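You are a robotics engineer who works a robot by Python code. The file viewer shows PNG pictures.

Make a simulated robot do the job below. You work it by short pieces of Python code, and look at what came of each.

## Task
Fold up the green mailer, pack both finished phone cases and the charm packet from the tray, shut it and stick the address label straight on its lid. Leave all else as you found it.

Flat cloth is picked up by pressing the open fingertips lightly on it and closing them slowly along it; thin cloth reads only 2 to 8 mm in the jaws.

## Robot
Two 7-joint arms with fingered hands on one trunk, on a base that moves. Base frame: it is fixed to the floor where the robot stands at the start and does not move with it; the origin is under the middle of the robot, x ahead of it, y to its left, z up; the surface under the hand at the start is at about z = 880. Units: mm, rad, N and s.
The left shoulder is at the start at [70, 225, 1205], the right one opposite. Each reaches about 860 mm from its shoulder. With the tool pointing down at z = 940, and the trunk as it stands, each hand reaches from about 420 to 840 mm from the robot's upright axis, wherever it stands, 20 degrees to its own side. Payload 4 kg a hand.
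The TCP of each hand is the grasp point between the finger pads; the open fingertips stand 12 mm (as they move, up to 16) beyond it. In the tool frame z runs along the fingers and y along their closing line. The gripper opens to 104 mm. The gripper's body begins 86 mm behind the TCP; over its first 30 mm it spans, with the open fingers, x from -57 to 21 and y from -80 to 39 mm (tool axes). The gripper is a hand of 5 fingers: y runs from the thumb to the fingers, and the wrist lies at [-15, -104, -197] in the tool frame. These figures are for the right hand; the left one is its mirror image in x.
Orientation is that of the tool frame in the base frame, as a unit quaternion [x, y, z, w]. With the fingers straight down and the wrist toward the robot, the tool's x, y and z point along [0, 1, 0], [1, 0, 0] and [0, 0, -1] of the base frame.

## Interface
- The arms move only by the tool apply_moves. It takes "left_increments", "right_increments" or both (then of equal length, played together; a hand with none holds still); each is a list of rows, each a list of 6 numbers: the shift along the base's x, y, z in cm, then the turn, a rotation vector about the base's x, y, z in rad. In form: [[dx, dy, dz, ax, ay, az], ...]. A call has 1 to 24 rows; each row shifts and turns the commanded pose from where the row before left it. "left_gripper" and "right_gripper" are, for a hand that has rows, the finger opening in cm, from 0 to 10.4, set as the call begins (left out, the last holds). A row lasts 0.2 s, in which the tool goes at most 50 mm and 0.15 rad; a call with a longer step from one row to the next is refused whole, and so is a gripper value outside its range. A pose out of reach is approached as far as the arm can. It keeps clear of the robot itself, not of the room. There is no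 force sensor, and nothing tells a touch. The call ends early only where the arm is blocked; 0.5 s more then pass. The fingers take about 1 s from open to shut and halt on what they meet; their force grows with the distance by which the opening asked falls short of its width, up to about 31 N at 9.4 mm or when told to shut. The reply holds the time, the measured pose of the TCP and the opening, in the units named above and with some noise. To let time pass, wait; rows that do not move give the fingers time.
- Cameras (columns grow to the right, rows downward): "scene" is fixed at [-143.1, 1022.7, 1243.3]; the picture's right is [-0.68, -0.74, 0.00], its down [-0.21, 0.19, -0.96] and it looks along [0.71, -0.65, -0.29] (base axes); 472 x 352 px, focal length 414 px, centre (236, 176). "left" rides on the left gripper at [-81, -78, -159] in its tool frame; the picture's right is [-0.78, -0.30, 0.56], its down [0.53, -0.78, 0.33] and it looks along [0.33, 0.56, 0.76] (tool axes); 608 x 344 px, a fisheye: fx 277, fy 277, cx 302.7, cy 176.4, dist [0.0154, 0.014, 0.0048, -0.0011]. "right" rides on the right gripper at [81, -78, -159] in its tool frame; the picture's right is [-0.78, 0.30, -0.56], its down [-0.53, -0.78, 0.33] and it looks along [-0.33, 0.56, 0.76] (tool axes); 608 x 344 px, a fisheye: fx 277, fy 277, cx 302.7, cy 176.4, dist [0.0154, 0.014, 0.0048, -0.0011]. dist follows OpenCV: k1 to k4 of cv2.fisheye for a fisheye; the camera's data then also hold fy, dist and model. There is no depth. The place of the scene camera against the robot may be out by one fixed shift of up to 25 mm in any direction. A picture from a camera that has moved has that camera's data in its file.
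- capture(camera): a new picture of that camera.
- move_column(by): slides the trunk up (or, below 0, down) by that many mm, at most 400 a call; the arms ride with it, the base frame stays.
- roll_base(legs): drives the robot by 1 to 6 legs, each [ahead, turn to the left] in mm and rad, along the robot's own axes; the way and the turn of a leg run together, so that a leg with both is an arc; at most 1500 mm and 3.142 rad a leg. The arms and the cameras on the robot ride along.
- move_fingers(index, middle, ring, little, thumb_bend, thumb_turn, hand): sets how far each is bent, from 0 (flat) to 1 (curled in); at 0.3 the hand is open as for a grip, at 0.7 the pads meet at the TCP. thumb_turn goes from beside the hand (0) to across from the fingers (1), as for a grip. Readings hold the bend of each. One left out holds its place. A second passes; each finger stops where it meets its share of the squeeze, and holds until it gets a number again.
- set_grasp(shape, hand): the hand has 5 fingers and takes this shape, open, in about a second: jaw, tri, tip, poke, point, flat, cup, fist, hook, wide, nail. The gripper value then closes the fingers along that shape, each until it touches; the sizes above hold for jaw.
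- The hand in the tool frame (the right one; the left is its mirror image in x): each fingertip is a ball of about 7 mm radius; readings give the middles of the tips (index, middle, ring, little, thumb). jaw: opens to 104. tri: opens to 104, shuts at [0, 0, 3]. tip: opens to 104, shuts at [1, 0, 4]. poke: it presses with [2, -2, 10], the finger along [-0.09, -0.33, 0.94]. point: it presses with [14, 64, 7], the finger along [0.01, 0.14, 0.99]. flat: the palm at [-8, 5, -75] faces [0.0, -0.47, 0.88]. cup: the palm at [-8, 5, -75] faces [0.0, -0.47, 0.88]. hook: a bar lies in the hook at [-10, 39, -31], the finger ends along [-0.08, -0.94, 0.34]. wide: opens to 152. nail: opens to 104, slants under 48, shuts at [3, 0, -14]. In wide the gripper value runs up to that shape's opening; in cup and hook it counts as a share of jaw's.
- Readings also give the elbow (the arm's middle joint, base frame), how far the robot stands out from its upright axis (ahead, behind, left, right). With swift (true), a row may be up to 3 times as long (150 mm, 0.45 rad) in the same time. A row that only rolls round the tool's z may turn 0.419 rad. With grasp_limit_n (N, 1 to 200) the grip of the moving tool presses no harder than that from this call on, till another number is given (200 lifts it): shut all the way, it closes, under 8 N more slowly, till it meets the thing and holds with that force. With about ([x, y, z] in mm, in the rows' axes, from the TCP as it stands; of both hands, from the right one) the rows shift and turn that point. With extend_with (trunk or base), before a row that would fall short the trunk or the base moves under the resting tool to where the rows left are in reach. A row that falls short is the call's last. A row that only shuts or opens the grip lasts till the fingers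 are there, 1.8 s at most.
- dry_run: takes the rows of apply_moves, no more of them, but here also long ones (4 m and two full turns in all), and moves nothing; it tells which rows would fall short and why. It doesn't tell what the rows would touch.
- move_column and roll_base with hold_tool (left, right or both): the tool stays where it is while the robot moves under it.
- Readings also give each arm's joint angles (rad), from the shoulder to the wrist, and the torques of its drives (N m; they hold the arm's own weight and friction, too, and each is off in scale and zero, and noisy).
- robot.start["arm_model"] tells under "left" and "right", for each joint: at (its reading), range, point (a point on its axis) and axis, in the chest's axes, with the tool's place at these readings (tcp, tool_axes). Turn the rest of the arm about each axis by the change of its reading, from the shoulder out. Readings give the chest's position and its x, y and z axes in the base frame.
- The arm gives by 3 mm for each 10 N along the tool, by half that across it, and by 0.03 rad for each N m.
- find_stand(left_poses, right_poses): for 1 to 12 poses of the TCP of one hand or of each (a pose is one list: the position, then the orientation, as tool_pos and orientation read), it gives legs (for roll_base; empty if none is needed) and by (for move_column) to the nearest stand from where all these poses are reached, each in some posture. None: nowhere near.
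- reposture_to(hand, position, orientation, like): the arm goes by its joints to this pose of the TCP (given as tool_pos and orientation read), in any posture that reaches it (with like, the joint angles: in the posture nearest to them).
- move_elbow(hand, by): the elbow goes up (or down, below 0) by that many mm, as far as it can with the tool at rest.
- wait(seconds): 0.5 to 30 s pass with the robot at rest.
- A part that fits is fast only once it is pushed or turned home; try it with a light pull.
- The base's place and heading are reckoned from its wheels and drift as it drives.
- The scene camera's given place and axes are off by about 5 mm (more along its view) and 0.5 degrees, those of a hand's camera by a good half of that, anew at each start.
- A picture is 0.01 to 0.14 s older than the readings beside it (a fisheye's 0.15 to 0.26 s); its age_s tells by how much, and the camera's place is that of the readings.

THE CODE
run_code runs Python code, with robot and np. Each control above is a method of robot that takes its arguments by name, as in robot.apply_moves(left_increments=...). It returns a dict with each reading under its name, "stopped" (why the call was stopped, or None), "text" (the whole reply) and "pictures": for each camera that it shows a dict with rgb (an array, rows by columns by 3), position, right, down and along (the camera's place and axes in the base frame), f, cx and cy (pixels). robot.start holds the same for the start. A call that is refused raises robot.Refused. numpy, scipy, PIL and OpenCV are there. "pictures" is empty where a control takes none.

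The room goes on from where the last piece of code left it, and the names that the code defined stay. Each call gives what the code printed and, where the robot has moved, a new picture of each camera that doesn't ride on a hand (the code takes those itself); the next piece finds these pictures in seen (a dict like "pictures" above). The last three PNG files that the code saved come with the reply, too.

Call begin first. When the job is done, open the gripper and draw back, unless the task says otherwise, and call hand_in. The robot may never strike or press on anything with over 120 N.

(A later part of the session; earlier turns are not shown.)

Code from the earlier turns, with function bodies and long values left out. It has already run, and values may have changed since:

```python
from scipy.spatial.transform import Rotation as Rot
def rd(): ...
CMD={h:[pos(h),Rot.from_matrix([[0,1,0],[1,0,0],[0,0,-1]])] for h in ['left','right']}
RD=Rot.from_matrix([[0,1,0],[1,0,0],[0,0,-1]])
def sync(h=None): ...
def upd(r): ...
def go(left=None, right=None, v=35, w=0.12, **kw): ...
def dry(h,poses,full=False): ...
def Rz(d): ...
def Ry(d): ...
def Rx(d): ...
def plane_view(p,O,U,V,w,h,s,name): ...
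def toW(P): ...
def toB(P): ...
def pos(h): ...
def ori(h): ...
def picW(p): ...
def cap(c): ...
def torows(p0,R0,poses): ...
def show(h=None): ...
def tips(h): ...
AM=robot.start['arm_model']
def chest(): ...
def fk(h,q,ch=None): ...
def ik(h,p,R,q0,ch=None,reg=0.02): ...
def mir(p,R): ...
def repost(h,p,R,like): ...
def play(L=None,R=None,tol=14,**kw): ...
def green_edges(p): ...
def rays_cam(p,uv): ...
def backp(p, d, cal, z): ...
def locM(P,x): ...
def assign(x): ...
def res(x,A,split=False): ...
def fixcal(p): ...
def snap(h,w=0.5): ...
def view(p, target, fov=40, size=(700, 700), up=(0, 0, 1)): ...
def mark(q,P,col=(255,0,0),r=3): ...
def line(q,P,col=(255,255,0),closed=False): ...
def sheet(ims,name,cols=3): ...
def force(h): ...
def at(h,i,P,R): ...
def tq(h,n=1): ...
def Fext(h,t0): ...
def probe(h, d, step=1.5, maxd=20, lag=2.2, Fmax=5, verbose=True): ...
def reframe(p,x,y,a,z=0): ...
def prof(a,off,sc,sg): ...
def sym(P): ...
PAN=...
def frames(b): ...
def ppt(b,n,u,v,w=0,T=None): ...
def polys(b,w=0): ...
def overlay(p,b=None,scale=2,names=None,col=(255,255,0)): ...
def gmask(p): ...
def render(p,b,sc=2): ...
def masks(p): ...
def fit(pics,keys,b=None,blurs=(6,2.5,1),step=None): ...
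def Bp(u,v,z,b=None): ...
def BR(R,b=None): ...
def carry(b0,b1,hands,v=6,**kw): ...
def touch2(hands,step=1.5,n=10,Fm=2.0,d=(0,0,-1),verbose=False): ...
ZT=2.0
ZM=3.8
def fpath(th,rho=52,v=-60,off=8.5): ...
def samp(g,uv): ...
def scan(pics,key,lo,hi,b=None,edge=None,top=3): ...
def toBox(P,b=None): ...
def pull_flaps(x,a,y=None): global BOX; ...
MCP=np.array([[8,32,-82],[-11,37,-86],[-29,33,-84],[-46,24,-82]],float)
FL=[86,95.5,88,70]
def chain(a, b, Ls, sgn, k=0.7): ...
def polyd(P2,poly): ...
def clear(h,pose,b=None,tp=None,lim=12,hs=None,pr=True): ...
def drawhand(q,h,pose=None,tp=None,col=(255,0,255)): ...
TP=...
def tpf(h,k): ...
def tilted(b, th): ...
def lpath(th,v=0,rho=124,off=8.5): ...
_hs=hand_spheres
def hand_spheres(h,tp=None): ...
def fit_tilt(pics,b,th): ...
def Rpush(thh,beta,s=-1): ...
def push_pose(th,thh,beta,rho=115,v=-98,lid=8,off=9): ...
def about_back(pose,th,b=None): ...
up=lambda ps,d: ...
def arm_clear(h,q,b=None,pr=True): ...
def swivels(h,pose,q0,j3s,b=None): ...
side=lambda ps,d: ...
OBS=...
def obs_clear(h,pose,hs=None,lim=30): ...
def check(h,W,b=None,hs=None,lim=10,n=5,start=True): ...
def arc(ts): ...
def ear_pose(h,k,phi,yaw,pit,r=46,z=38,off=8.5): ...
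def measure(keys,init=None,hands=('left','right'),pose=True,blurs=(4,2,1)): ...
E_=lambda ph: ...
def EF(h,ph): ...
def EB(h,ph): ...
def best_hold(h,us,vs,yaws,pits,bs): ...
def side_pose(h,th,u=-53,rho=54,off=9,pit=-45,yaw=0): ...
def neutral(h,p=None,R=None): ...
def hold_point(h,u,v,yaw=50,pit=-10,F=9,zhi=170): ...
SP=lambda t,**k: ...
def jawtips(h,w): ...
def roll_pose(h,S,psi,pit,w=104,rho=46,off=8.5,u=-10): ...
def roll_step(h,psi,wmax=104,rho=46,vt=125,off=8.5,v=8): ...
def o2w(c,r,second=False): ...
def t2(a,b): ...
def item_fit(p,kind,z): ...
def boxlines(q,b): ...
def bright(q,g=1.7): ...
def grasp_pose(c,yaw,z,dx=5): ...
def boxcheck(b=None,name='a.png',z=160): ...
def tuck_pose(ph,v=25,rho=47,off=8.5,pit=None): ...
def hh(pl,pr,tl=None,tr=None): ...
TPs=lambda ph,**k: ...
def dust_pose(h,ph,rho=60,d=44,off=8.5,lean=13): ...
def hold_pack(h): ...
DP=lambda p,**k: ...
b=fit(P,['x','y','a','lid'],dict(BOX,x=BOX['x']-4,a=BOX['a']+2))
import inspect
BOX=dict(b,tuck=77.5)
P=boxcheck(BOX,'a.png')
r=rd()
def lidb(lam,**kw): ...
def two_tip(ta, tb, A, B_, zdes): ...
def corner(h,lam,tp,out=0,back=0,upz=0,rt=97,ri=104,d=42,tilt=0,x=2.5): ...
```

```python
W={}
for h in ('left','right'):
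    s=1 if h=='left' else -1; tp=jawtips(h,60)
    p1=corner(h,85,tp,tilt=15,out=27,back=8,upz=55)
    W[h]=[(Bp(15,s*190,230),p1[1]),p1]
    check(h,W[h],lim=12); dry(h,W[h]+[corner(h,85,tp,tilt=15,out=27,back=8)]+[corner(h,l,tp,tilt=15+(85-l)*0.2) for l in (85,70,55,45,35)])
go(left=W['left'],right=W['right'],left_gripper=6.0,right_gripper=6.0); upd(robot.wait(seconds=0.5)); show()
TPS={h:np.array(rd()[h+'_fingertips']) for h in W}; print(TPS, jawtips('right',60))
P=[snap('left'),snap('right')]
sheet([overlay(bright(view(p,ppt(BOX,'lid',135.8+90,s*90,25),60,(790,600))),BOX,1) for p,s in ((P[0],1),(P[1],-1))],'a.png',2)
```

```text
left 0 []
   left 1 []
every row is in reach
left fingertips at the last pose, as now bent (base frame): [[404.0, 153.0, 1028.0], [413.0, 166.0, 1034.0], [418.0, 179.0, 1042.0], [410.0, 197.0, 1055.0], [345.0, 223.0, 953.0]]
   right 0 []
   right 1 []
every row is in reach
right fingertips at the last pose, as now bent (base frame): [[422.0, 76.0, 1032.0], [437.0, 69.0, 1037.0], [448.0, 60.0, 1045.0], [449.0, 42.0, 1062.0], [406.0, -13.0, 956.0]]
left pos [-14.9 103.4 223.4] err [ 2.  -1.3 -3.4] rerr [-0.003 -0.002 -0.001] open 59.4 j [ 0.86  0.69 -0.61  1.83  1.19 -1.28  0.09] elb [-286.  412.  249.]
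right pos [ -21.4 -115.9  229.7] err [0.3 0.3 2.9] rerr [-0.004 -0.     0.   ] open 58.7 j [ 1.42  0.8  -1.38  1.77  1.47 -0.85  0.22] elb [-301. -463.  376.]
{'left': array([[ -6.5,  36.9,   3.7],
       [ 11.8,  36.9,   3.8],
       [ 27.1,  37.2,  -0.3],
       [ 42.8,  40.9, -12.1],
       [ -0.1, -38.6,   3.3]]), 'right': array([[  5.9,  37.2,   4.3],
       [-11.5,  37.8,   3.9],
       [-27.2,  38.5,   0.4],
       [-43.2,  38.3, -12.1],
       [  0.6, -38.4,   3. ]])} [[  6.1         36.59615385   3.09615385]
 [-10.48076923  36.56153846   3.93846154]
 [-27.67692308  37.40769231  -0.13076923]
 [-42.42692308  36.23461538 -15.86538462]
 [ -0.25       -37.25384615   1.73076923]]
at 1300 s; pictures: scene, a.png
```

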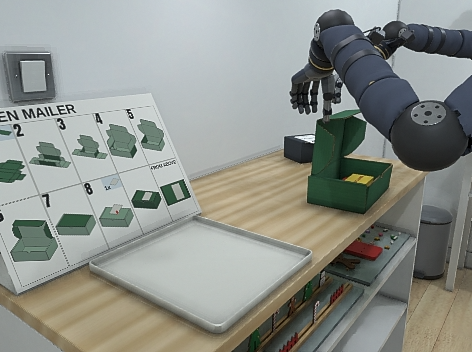

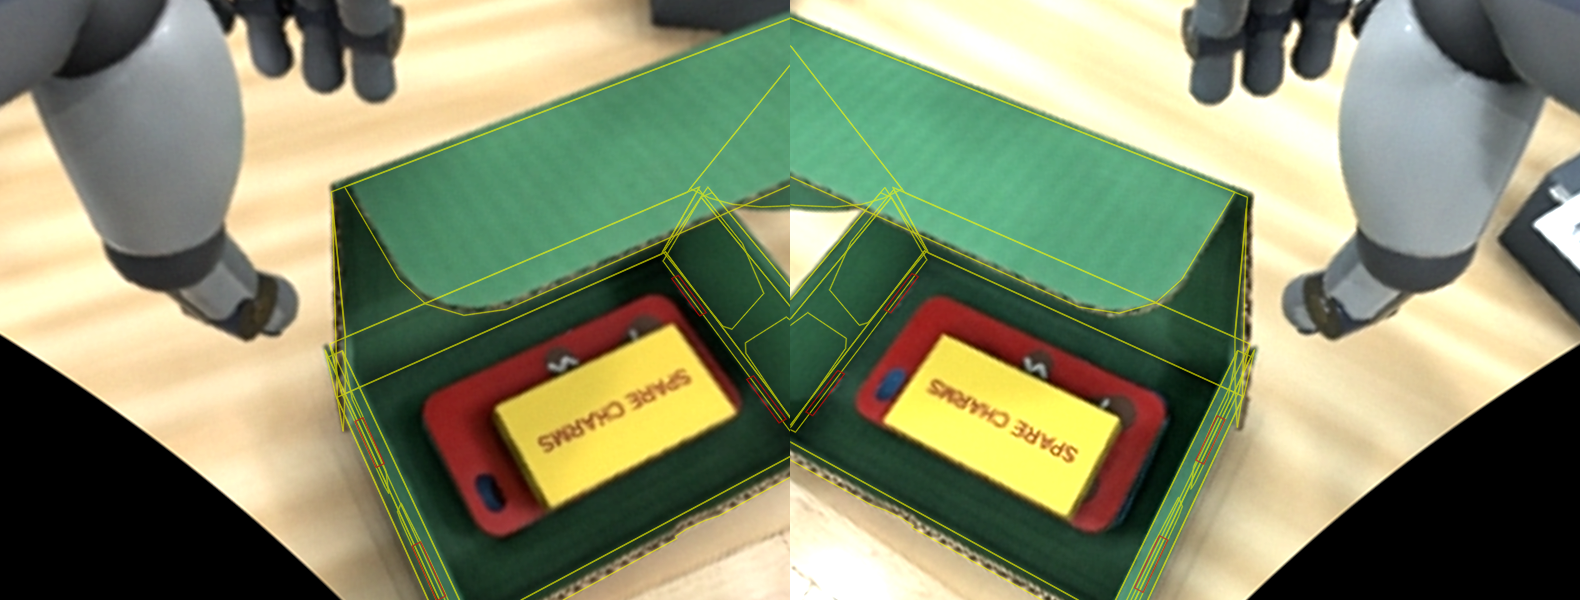

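```python
def settle(tg,n=2,thr=1.0):
    # correct the commanded pose by the measured error
    for _ in range(n):
        upd(robot.wait(seconds=0.5)); e={h:tg[h][0]-pos(h) for h in tg}
        if max(np.linalg.norm(x) for x in e.values())<thr: break
        go(**{h:(CMD[h][0]+np.clip(e[h],-4,4),None) for h in tg})
    upd(robot.wait(seconds=0.5)); print({h:(pos(h)-tg[h][0]).round(1) for h in tg})
def inlid(h,b_):
    Rl,t=frames(b_)['lid']; return ((tips(h)-t)@Rl-[135.8,0,0]).round(1)
H=('left','right')
go(**{h:corner(h,85,TPS[h],tilt=15,out=27,back=9) for h in H},v=12)
tg={h:corner(h,85,TPS[h],tilt=15,out=0,back=3) for h in H}
go(**tg,v=4); settle(tg)
for h in H: print(h,inlid(h,BOX)[[0,4]])
P=[snap('left'),snap('right')]
b_=lidb(85,DL=93,DR=93)
sheet([overlay(bright(view(p,ppt(b_,'lid',135.8+60,s*95,45),60,(790,700))),b_,1) for p,s in ((P[0],1),(P[1],-1))],'a.png',2)
```

```text
{'left': array([-2. , -0.6,  0.6]), 'right': array([-0.5, -0.3, -0. ])}
left [[104.9  51.4  -9.1]
 [ 97.8 107.5  41.3]]
right [[ 104.1  -52.3  -10.4]
 [  96.9 -108.1   39.6]]
at 1308 s; pictures: scene, a.png
```

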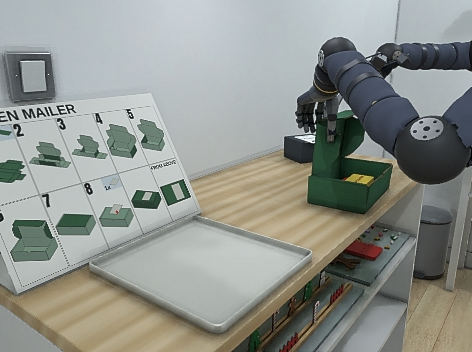

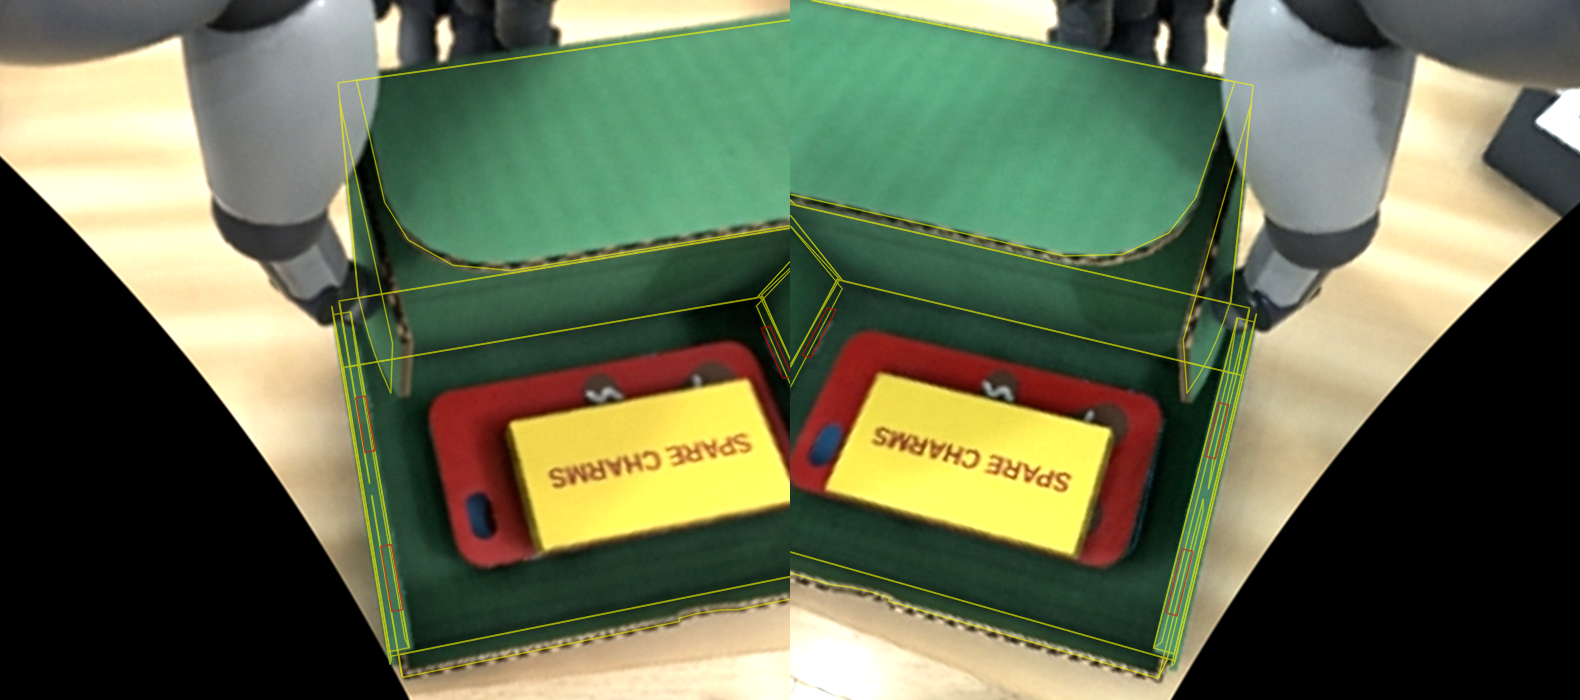

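```python
XX={'left':0.5,'right':2.0}
def cpose(h,l,**k): return corner(h,l,TPS[h],tilt=15+(85-l)*0.2,x=XX[h],**k)
def swing(l0,l1,st=2.5):
    ls=np.linspace(l0,l1,int(abs(l1-l0)/st)+2)[1:]
    play([cpose('left',l) for l in ls],[cpose('right',l) for l in ls]); upd(robot.wait(seconds=0.5))
def lidlook(b_,t=(60,95,45),fov=60):
    P=[snap('left'),snap('right')]
    sheet([overlay(bright(view(p,ppt(b_,'lid',135.8+t[0],s*t[1],t[2]),fov,(790,700))),b_,1) for p,s in ((P[0],1),(P[1],-1))],'a.png',2); return P
swing(85,58); show()
b_=lidb(58,DL=93,DR=93)
for h in H: print(h,inlid(h,b_)[[0,4]])
P=lidlook(b_)
```

```text
left pos [-63.  78. 151.] err [ 0.3 -1.8  0.1] rerr [-0.001  0.001 -0.003] open 60.4 j [ 0.42  0.78 -0.6   2.14  0.75 -0.8   0.06] elb [-376.  437.  192.]
right pos [-69.5 -87.8 152.3] err [-2.3  0.1  1.3] rerr [-0.001  0.001 -0.004] open 53.8 j [ 1.01  0.91 -1.33  2.09  0.53 -0.55  0.58] elb [-355. -484.  295.]
left [[103.9  52.1  -8.8]
 [ 97.4 107.4  41.1]]
right [[ 105.5  -55.5   -3.8]
 [  99.8 -107.9   41.5]]
at 1312 s; pictures: scene, a.png
```

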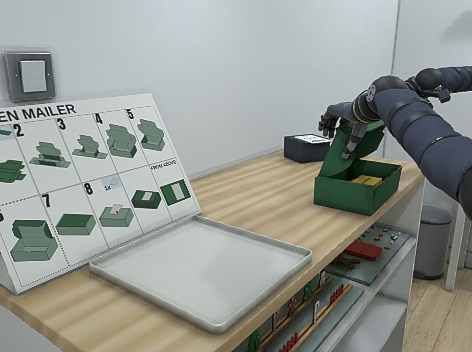

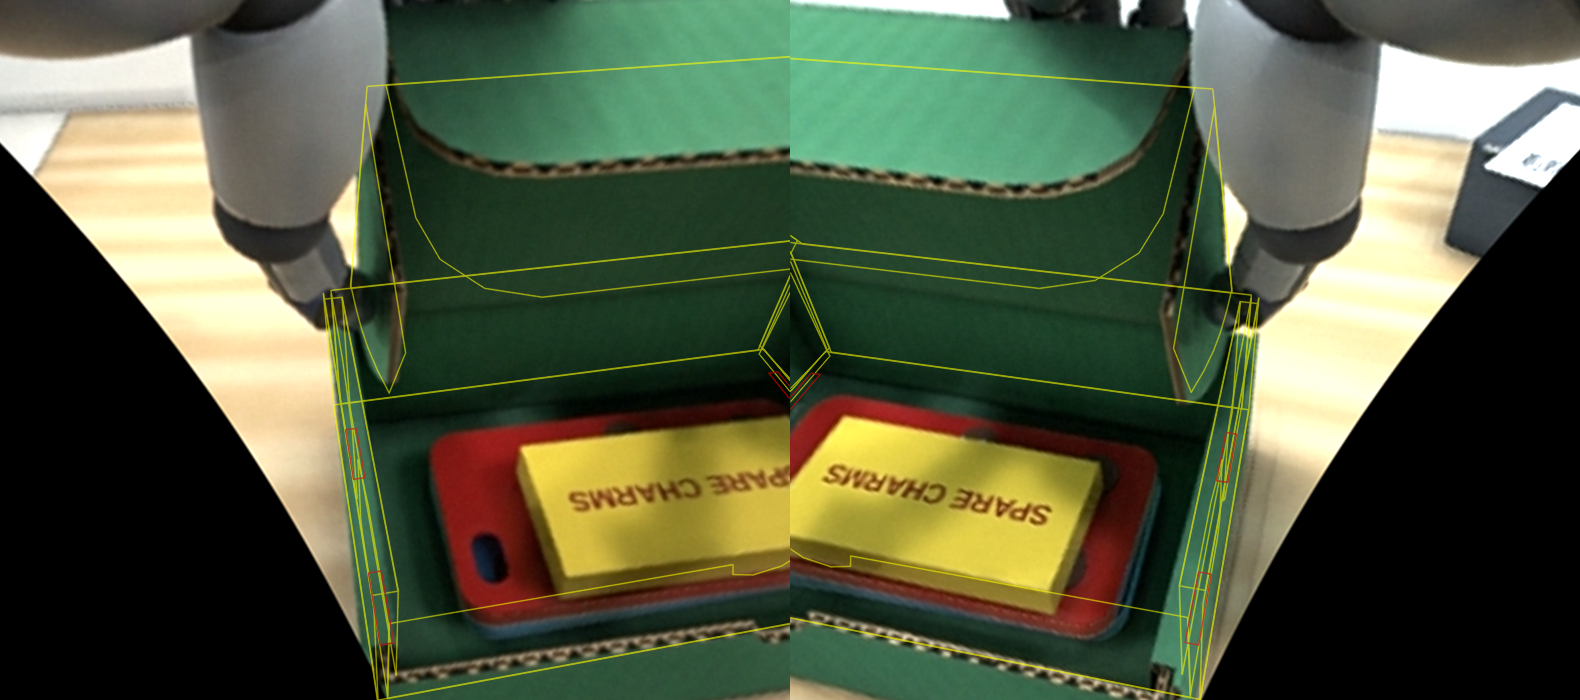

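```python
S=snap('scene')
b0=lidb(68,DL=95,DR=95); b0['x']-=18
b1=fit(P+[S],['x','y','a','lid'],b0)
print(180-87-b1['lid'])
sheet([overlay(p,b1,2) for p in P],'a.png',1)
sheet([overlay(view(S,Bp(0,0,80,b1),24,(800,700)),b1,1)],'b.png',1)
for h in H: print(h,inlid(h,b1)[[0,4]])
```

```text
{'x': -91.2, 'y': -3.7, 'a': -3.1, 'lid': 22.7} cost 14471.5
70.28856236612205
left [[ 96.1  53.9  -4.4]
 [ 79.7 106.7  45.8]]
right [[  96.5  -54.4   -1.4]
 [  79.3 -108.8   39.8]]
at 1313 s; pictures: scene, a.png, b.png
```

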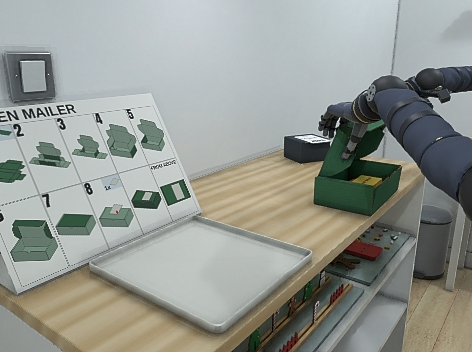

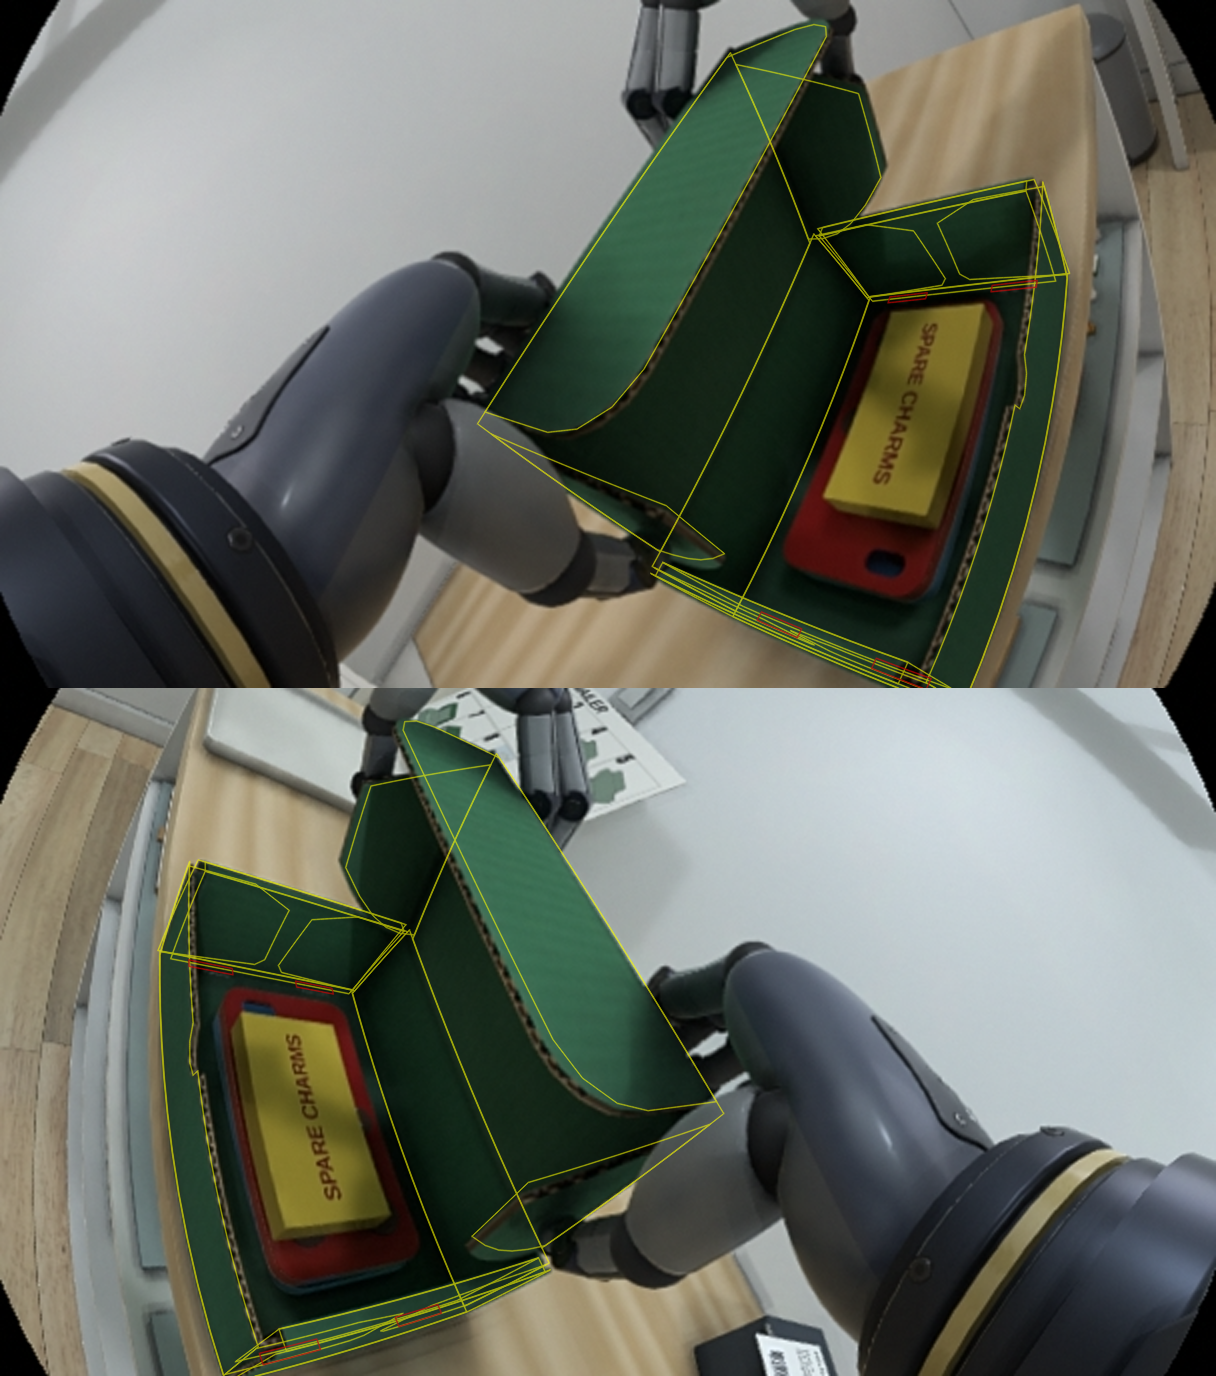

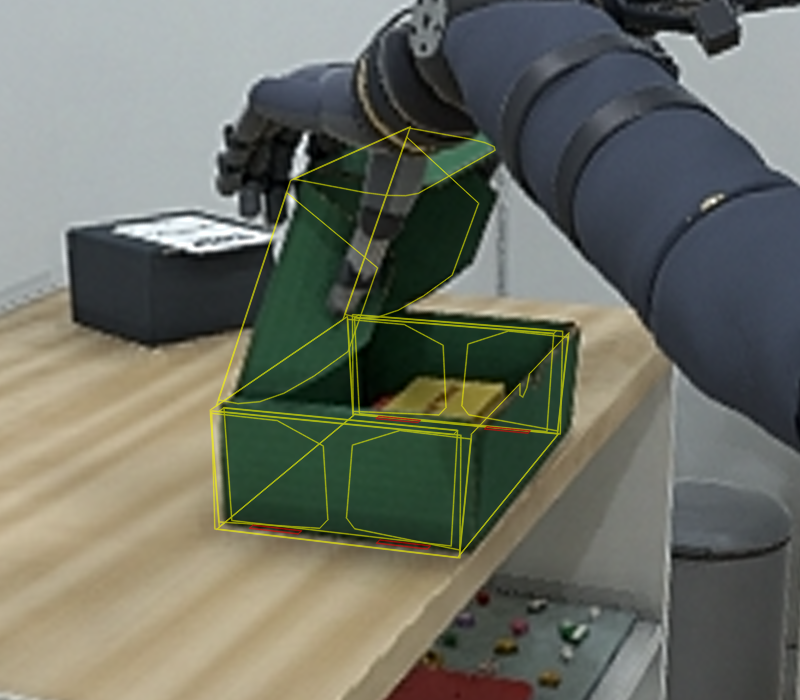

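```python
BOX=dict(BOX,x=b1['x'],y=b1['y'],a=b1['a'])
go(**{h:corner(h,85,TPS[h],tilt=15,out=1,back=7,rt=90,ri=97) for h in H},v=5)
go(**{h:corner(h,85,TPS[h],tilt=15,out=29,back=12,rt=90,ri=97) for h in H},v=6)
go(**{h:corner(h,85,TPS[h],tilt=15,out=29,back=12,upz=58) for h in H},v=15)
P=[snap('left'),snap('right')]
b=fit(P,['x','y','a','lid'],BOX)
for k in ('DL','DR'): b[k]=scan(P,k,55,85,b)
b['tuck']=scan(P,'tuck',65,95,b)
sheet([overlay(p,b,2) for p in P],'a.png',1)
```

```text
{'x': -84.2, 'y': -1.8, 'a': -4.0, 'lid': 9.2} cost 6975.7
DL per view [(72.0, 0.56), (61.5, 0.06)] joint 72.0
DR per view [(79.5, 0.34), (69.5, 0.48)] joint 69.5
tuck per view [(73.5, 0.5), (77.5, 0.25)] joint 73.5
at 1319 s; pictures: scene, a.png
```

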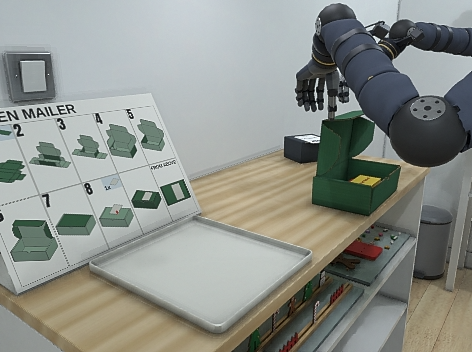

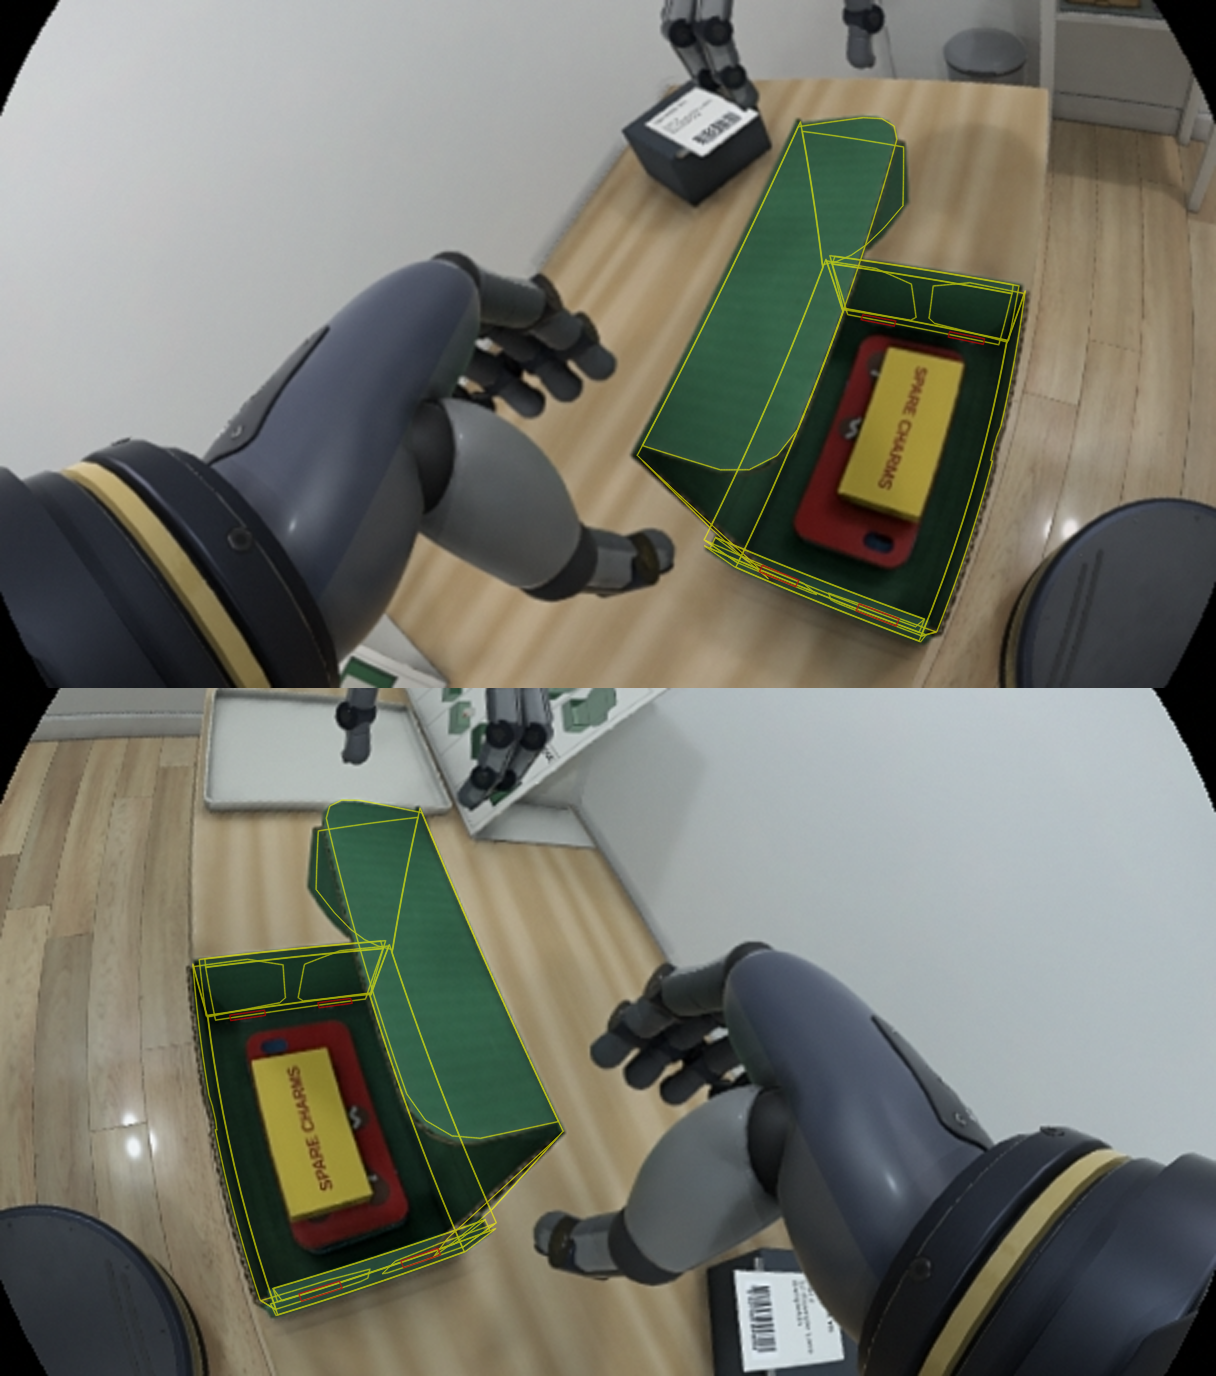

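```python
BOX=dict(b,tuck=77,x=b['x']-2)
W0={h:[(Bp(10,s*200,240),BR(Rz(-s*35)*RD)),(Bp(-70,s*210,190),BR(Rz(-s*35)*Ry(-5)*RD))] for h,s in (('left',1),('right',-1))}
for h in H: check(h,W0[h]); dry(h,W0[h])
go(**W0)
for h in H: upd(robot.set_grasp(shape='point',hand=h))
W={}
for h,s in (('left',1),('right',-1)):
    R=BR(Rz(-s*30)*Ry(-8)*RD); t=tpf(h,'point')[0]
    W[h]=[at(h,t,Bp(-100,s*100,110),R),at(h,t,Bp(-95,s*75,18),R),at(h,t,Bp(-80,s*75,18),R)]
    check(h,W[h],lim=8); dry(h,W[h])
print(hh(W['left'][1],W['right'][1]))
```

```text
left 0 []
   left 1 []
every row is in reach
left fingertips at the last pose, as now bent (base frame): [[321.0, 285.0, 1068.0], [327.0, 300.0, 1068.0], [334.0, 315.0, 1072.0], [342.0, 329.0, 1084.0], [254.0, 320.0, 1062.0]]
   right 0 []
   right 1 []
every row is in reach
right fingertips at the last pose, as now bent (base frame): [[392.0, -75.0, 1071.0], [405.0, -86.0, 1071.0], [416.0, -98.0, 1075.0], [429.0, -106.0, 1087.0], [346.0, -132.0, 1065.0]]
   left 0 []
   left 1 []
   left 2 [(3.2, 'F', 'index3')]
left hand would fall short: row 1 (row 1: joint 4 at its end (1 is at the shoulder); short by 46.0 mm and 0.035 rad; another posture of the arm reaches the last pose; with extend_with the robot looks for a place from which the rows are in reach)
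left fingertips at the last pose, as now bent (base frame): [[304.0, 172.0, 893.0], [241.0, 218.0, 944.0], [243.0, 233.0, 948.0], [246.0, 245.0, 953.0], [272.0, 178.0, 919.0]]
   right 0 []
   right 1 []
   right 2 [(-0.9, 'F', 'index3')]
right hand would fall short: row 1, 2 (row 1: joint 4 at its end (1 is at the shoulder); short by 79.0 mm and 0.07 rad; another posture of the arm reaches the last pose; with extend_with the robot looks for a place from which the rows are in reach)
right fingertips at the last pose, as now bent (base frame): [[337.0, 27.0, 900.0], [293.0, -44.0, 944.0], [301.0, -57.0, 947.0], [308.0, -66.0, 950.0], [308.0, 6.0, 922.0]]
(138, 'index3', 'index3')
at 1325 s; pictures: scene
```

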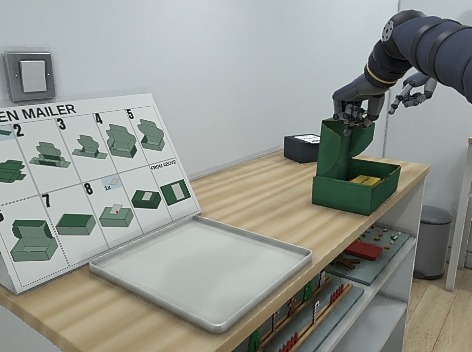

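```python
W={}; ok=True
for h,s in (('left',1),('right',-1)):
    R=BR(Rz(-s*60)*Ry(-3)*RD); t=tpf(h,'point')[0]
    W[h]=[at(h,t,Bp(-70,s*165,90),R),at(h,t,Bp(-102,s*150,30),R),at(h,t,Bp(-102,s*85,18),R),at(h,t,Bp(-88,s*85,18),R)]
    check(h,W[h],lim=8); r=dry(h,W[h]); ok&='every row' in r['text']
    clear(h,at(h,t,Bp(-80,s*85,18),R))
print(ok)
```

```text
left 0 []
   left 1 []
   left 2 []
   left 3 []
every row is in reach
left fingertips at the last pose, as now bent (base frame): [[295.0, 182.0, 893.0], [266.0, 249.0, 951.0], [275.0, 261.0, 955.0], [284.0, 269.0, 960.0], [272.0, 201.0, 922.0]]
   left [(1.6, 'F', 'index2'), (1.6, 'F', 'index3'), (1.9, 'F', 'index1'), (3.0, 'eFL', 'index1'), (4.3, 'eFL', 'index2'), (4.4, 'SL', 'middle1'), (6.4, 'F', 'middle1'), (6.5, 'TL', 'middle1')]
   right 0 []
   right 1 []
   right 2 []
   right 3 [(7.8, 'F', 'middle1')]
every row is in reach
right fingertips at the last pose, as now bent (base frame): [[330.0, 16.0, 900.0], [328.0, -63.0, 950.0], [342.0, -70.0, 954.0], [352.0, -74.0, 957.0], [315.0, -14.0, 924.0]]
   right [(-0.1, 'F', 'index2'), (-0.1, 'F', 'index3'), (0.8, 'F', 'index1'), (3.2, 'eFR', 'index1'), (3.3, 'SR', 'middle1'), (5.3, 'TR', 'middle1'), (5.3, 'eFR', 'index2'), (5.5, 'F', 'middle1')]
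True
at 1325 s; pictures: scene
```

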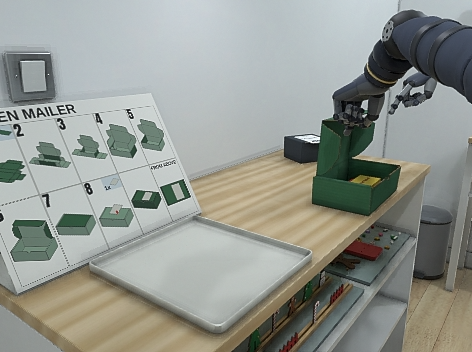

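```python
W={}
for h,s in (('left',1),('right',-1)):
    R=BR(Ry(-7)*Rz(-s*60)*RD); t=np.array(rd()[h+'_fingertips'][0])
    W[h]=[at(h,t,Bp(-70,s*170,90),R),at(h,t,Bp(-100,s*150,30),R),at(h,t,Bp(-100,s*85,18),R),at(h,t,Bp(-86,s*85,18),R)]
    r=dry(h,W[h]); assert 'every row' in r['text']
go(**{h:W[h][:3] for h in H},v=25); go(**{h:W[h][3] for h in H},v=6)
bn=dict(BOX,x=-15,y=-3,a=-3.0)
go(**{h:(CMD[h][0]+Rz(BOX['a']).apply([6,0,0]),None) for h in H},v=4)
carry(BOX,bn,H,v=5); upd(robot.wait(seconds=0.5)); print([toBox(tips(h)[0],bn).round(1) for h in H])
BOX=bn
go(**{h:[(CMD[h][0]+[-20,0,0],None),(CMD[h][0]+[-25,s*90,20],None),(Bp(-40,s*230,150),BR(Rz(-s*40)*RD))] for h,s in (('left',1),('right',-1))},v=25)
for h in H: upd(robot.set_grasp(shape='jaw',hand=h))
P=boxcheck(); b=fit(P,['x','y','a'],BOX)
sheet([boxlines(bright(view(p,Bp(0,s*108,45,b),42,(790,450),up=(0,-s,0.01))),b) for p,s in ((P[0],1),(P[1],-1))],'a.png',2)
```

```text
every row is in reach
left fingertips at the last pose, as now bent (base frame): [[297.0, 179.0, 896.0], [264.0, 243.0, 955.0], [272.0, 255.0, 960.0], [281.0, 263.0, 967.0], [272.0, 196.0, 924.0]]
every row is in reach
right fingertips at the last pose, as now bent (base frame): [[330.0, 14.0, 899.0], [324.0, -64.0, 951.0], [337.0, -71.0, 956.0], [347.0, -75.0, 960.0], [313.0, -16.0, 922.0]]
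[array([-79.1,  84.8,  16.4]), array([-81.2, -88.6,  18.2])]
{'x': -14.4, 'y': -7.2, 'a': -4.0} cost 8494.3
at 1342 s; pictures: scene, a.png
```

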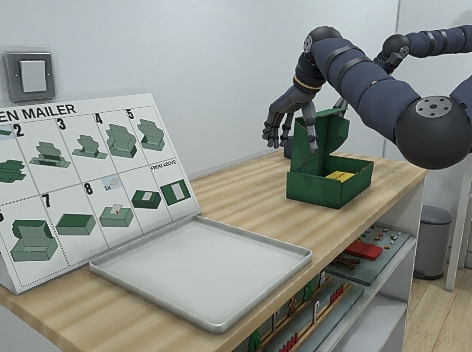

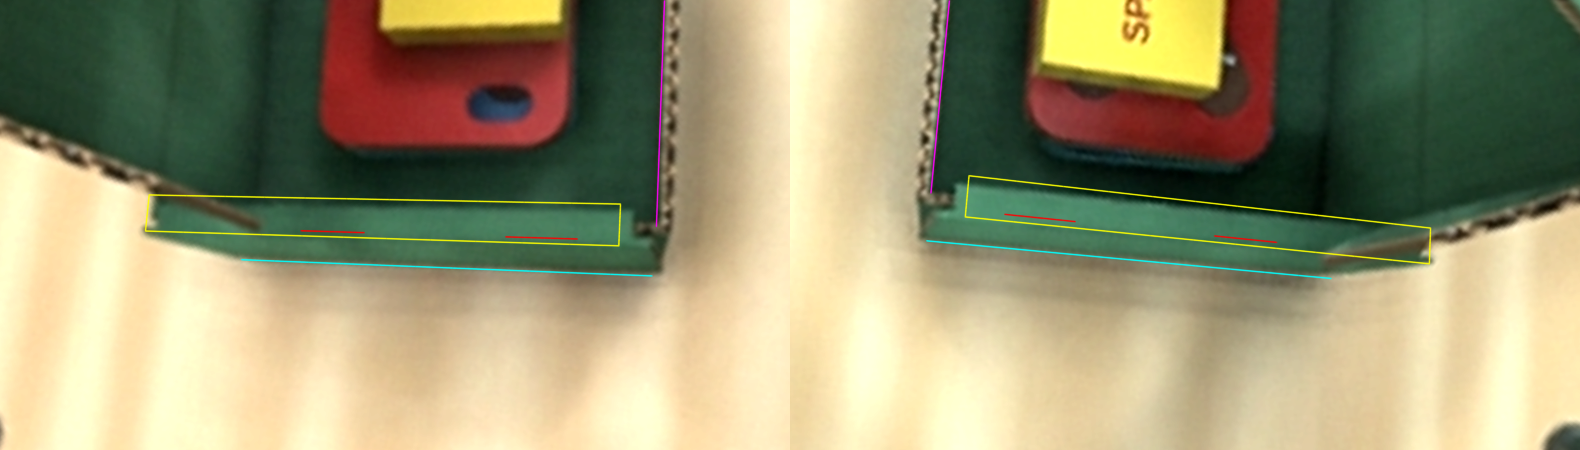

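```python
BOX=dict(b,x=b['x']-3)
go(left=(Bp(-30,230,190),BR(Rz(-25)*Ry(-8)*RD)),right=(Bp(-30,-230,190),BR(Rz(25)*Ry(-8)*RD)))
def handpic(h):
    p=snap(h); q=bright(view(p,pos(h)+ori(h).apply([0,20,-35]),75,(520,520),up=ori(h).apply([0,0,-1])),1.6)
    S,N=hand_spheres(h); C=ori(h).apply(S[:,:3])+pos(h)
    for nm in ('index','thumb'):
        m=np.array([n.startswith(nm) for n in N]); line(q,C[m])
    mark(q,tips(h)); return q
ims=[]
for kw in (dict(index=0.3,middle=0.3,ring=0.3,little=0.3,thumb_bend=0.7,thumb_turn=1),dict(index=0.15,middle=0.15,ring=0.15,little=0.15,thumb_bend=0.8),dict(index=0.22,thumb_bend=0.9)):
    upd(robot.move_fingers(hand='right',**kw)); ims.append(handpic('right')); print(kw,rd()['right_fingertips'],rd()['right_bend'])
upd(robot.set_grasp(shape='point',hand='right')); ims.append(handpic('right')); print(rd()['right_fingertips'],rd()['right_bend'])
upd(robot.move_fingers(hand='right',thumb_bend=0.6,thumb_turn=1)); ims.append(handpic('right')); print(rd()['right_fingertips'],rd()['right_bend'])
upd(robot.move_fingers(hand='right',middle=0.2,ring=0.2,little=0.2,thumb_bend=0.75)); ims.append(handpic('right')); print(rd()['right_fingertips'],rd()['right_bend'])
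sheet(ims,'a.png',3)
```

```text
{'index': 0.3, 'middle': 0.3, 'ring': 0.3, 'little': 0.3, 'thumb_bend': 0.7, 'thumb_turn': 1} [[6.1, 56.8, 2.5], [-10.9, 58.7, 4.6], [-27.8, 59.6, 0.7], [-43.4, 56.6, -19.4], [0.3, -8.0, 2.9]] [0.31, 0.3, 0.3, 0.31, 0.73, 1.0]
{'index': 0.15, 'middle': 0.15, 'ring': 0.15, 'little': 0.15, 'thumb_bend': 0.8} [[9.0, 80.0, -7.6], [-10.5, 85.0, -3.0], [-29.8, 80.3, -9.0], [-48.7, 66.8, -26.2], [10.1, 5.7, -2.3]] [0.14, 0.15, 0.15, 0.14, 0.87, 0.78]
{'index': 0.22, 'thumb_bend': 0.9} [[8.1, 69.1, -2.9], [-10.5, 85.0, -3.0], [-29.8, 80.3, -9.0], [-48.7, 66.8, -26.2], [31.6, 16.8, -12.7]] [0.22, 0.15, 0.15, 0.14, 1.0, 0.51]
[[12.6, 59.1, 3.0], [-10.1, -7.5, -58.5], [-25.0, -9.7, -62.9], [-37.0, -10.0, -67.4], [18.4, 30.8, -26.8]] [0.29, 1.0, 1.0, 1.0, 0.98, 0.87]
[[12.6, 59.1, 3.0], [-10.1, -7.5, -58.5], [-25.0, -9.7, -62.9], [-37.0, -10.0, -67.4], [-0.2, -21.2, 3.6]] [0.29, 1.0, 1.0, 1.0, 0.48, 1.0]
[[14.2, 59.1, 3.4], [-10.0, 32.0, -7.3], [-26.5, 24.8, -12.8], [-46.7, 18.4, -25.7], [2.2, 2.8, -0.1]] [0.29, 0.56, 0.63, 0.69, 0.77, 1.0]
at 1360 s; pictures: scene, a.png
```

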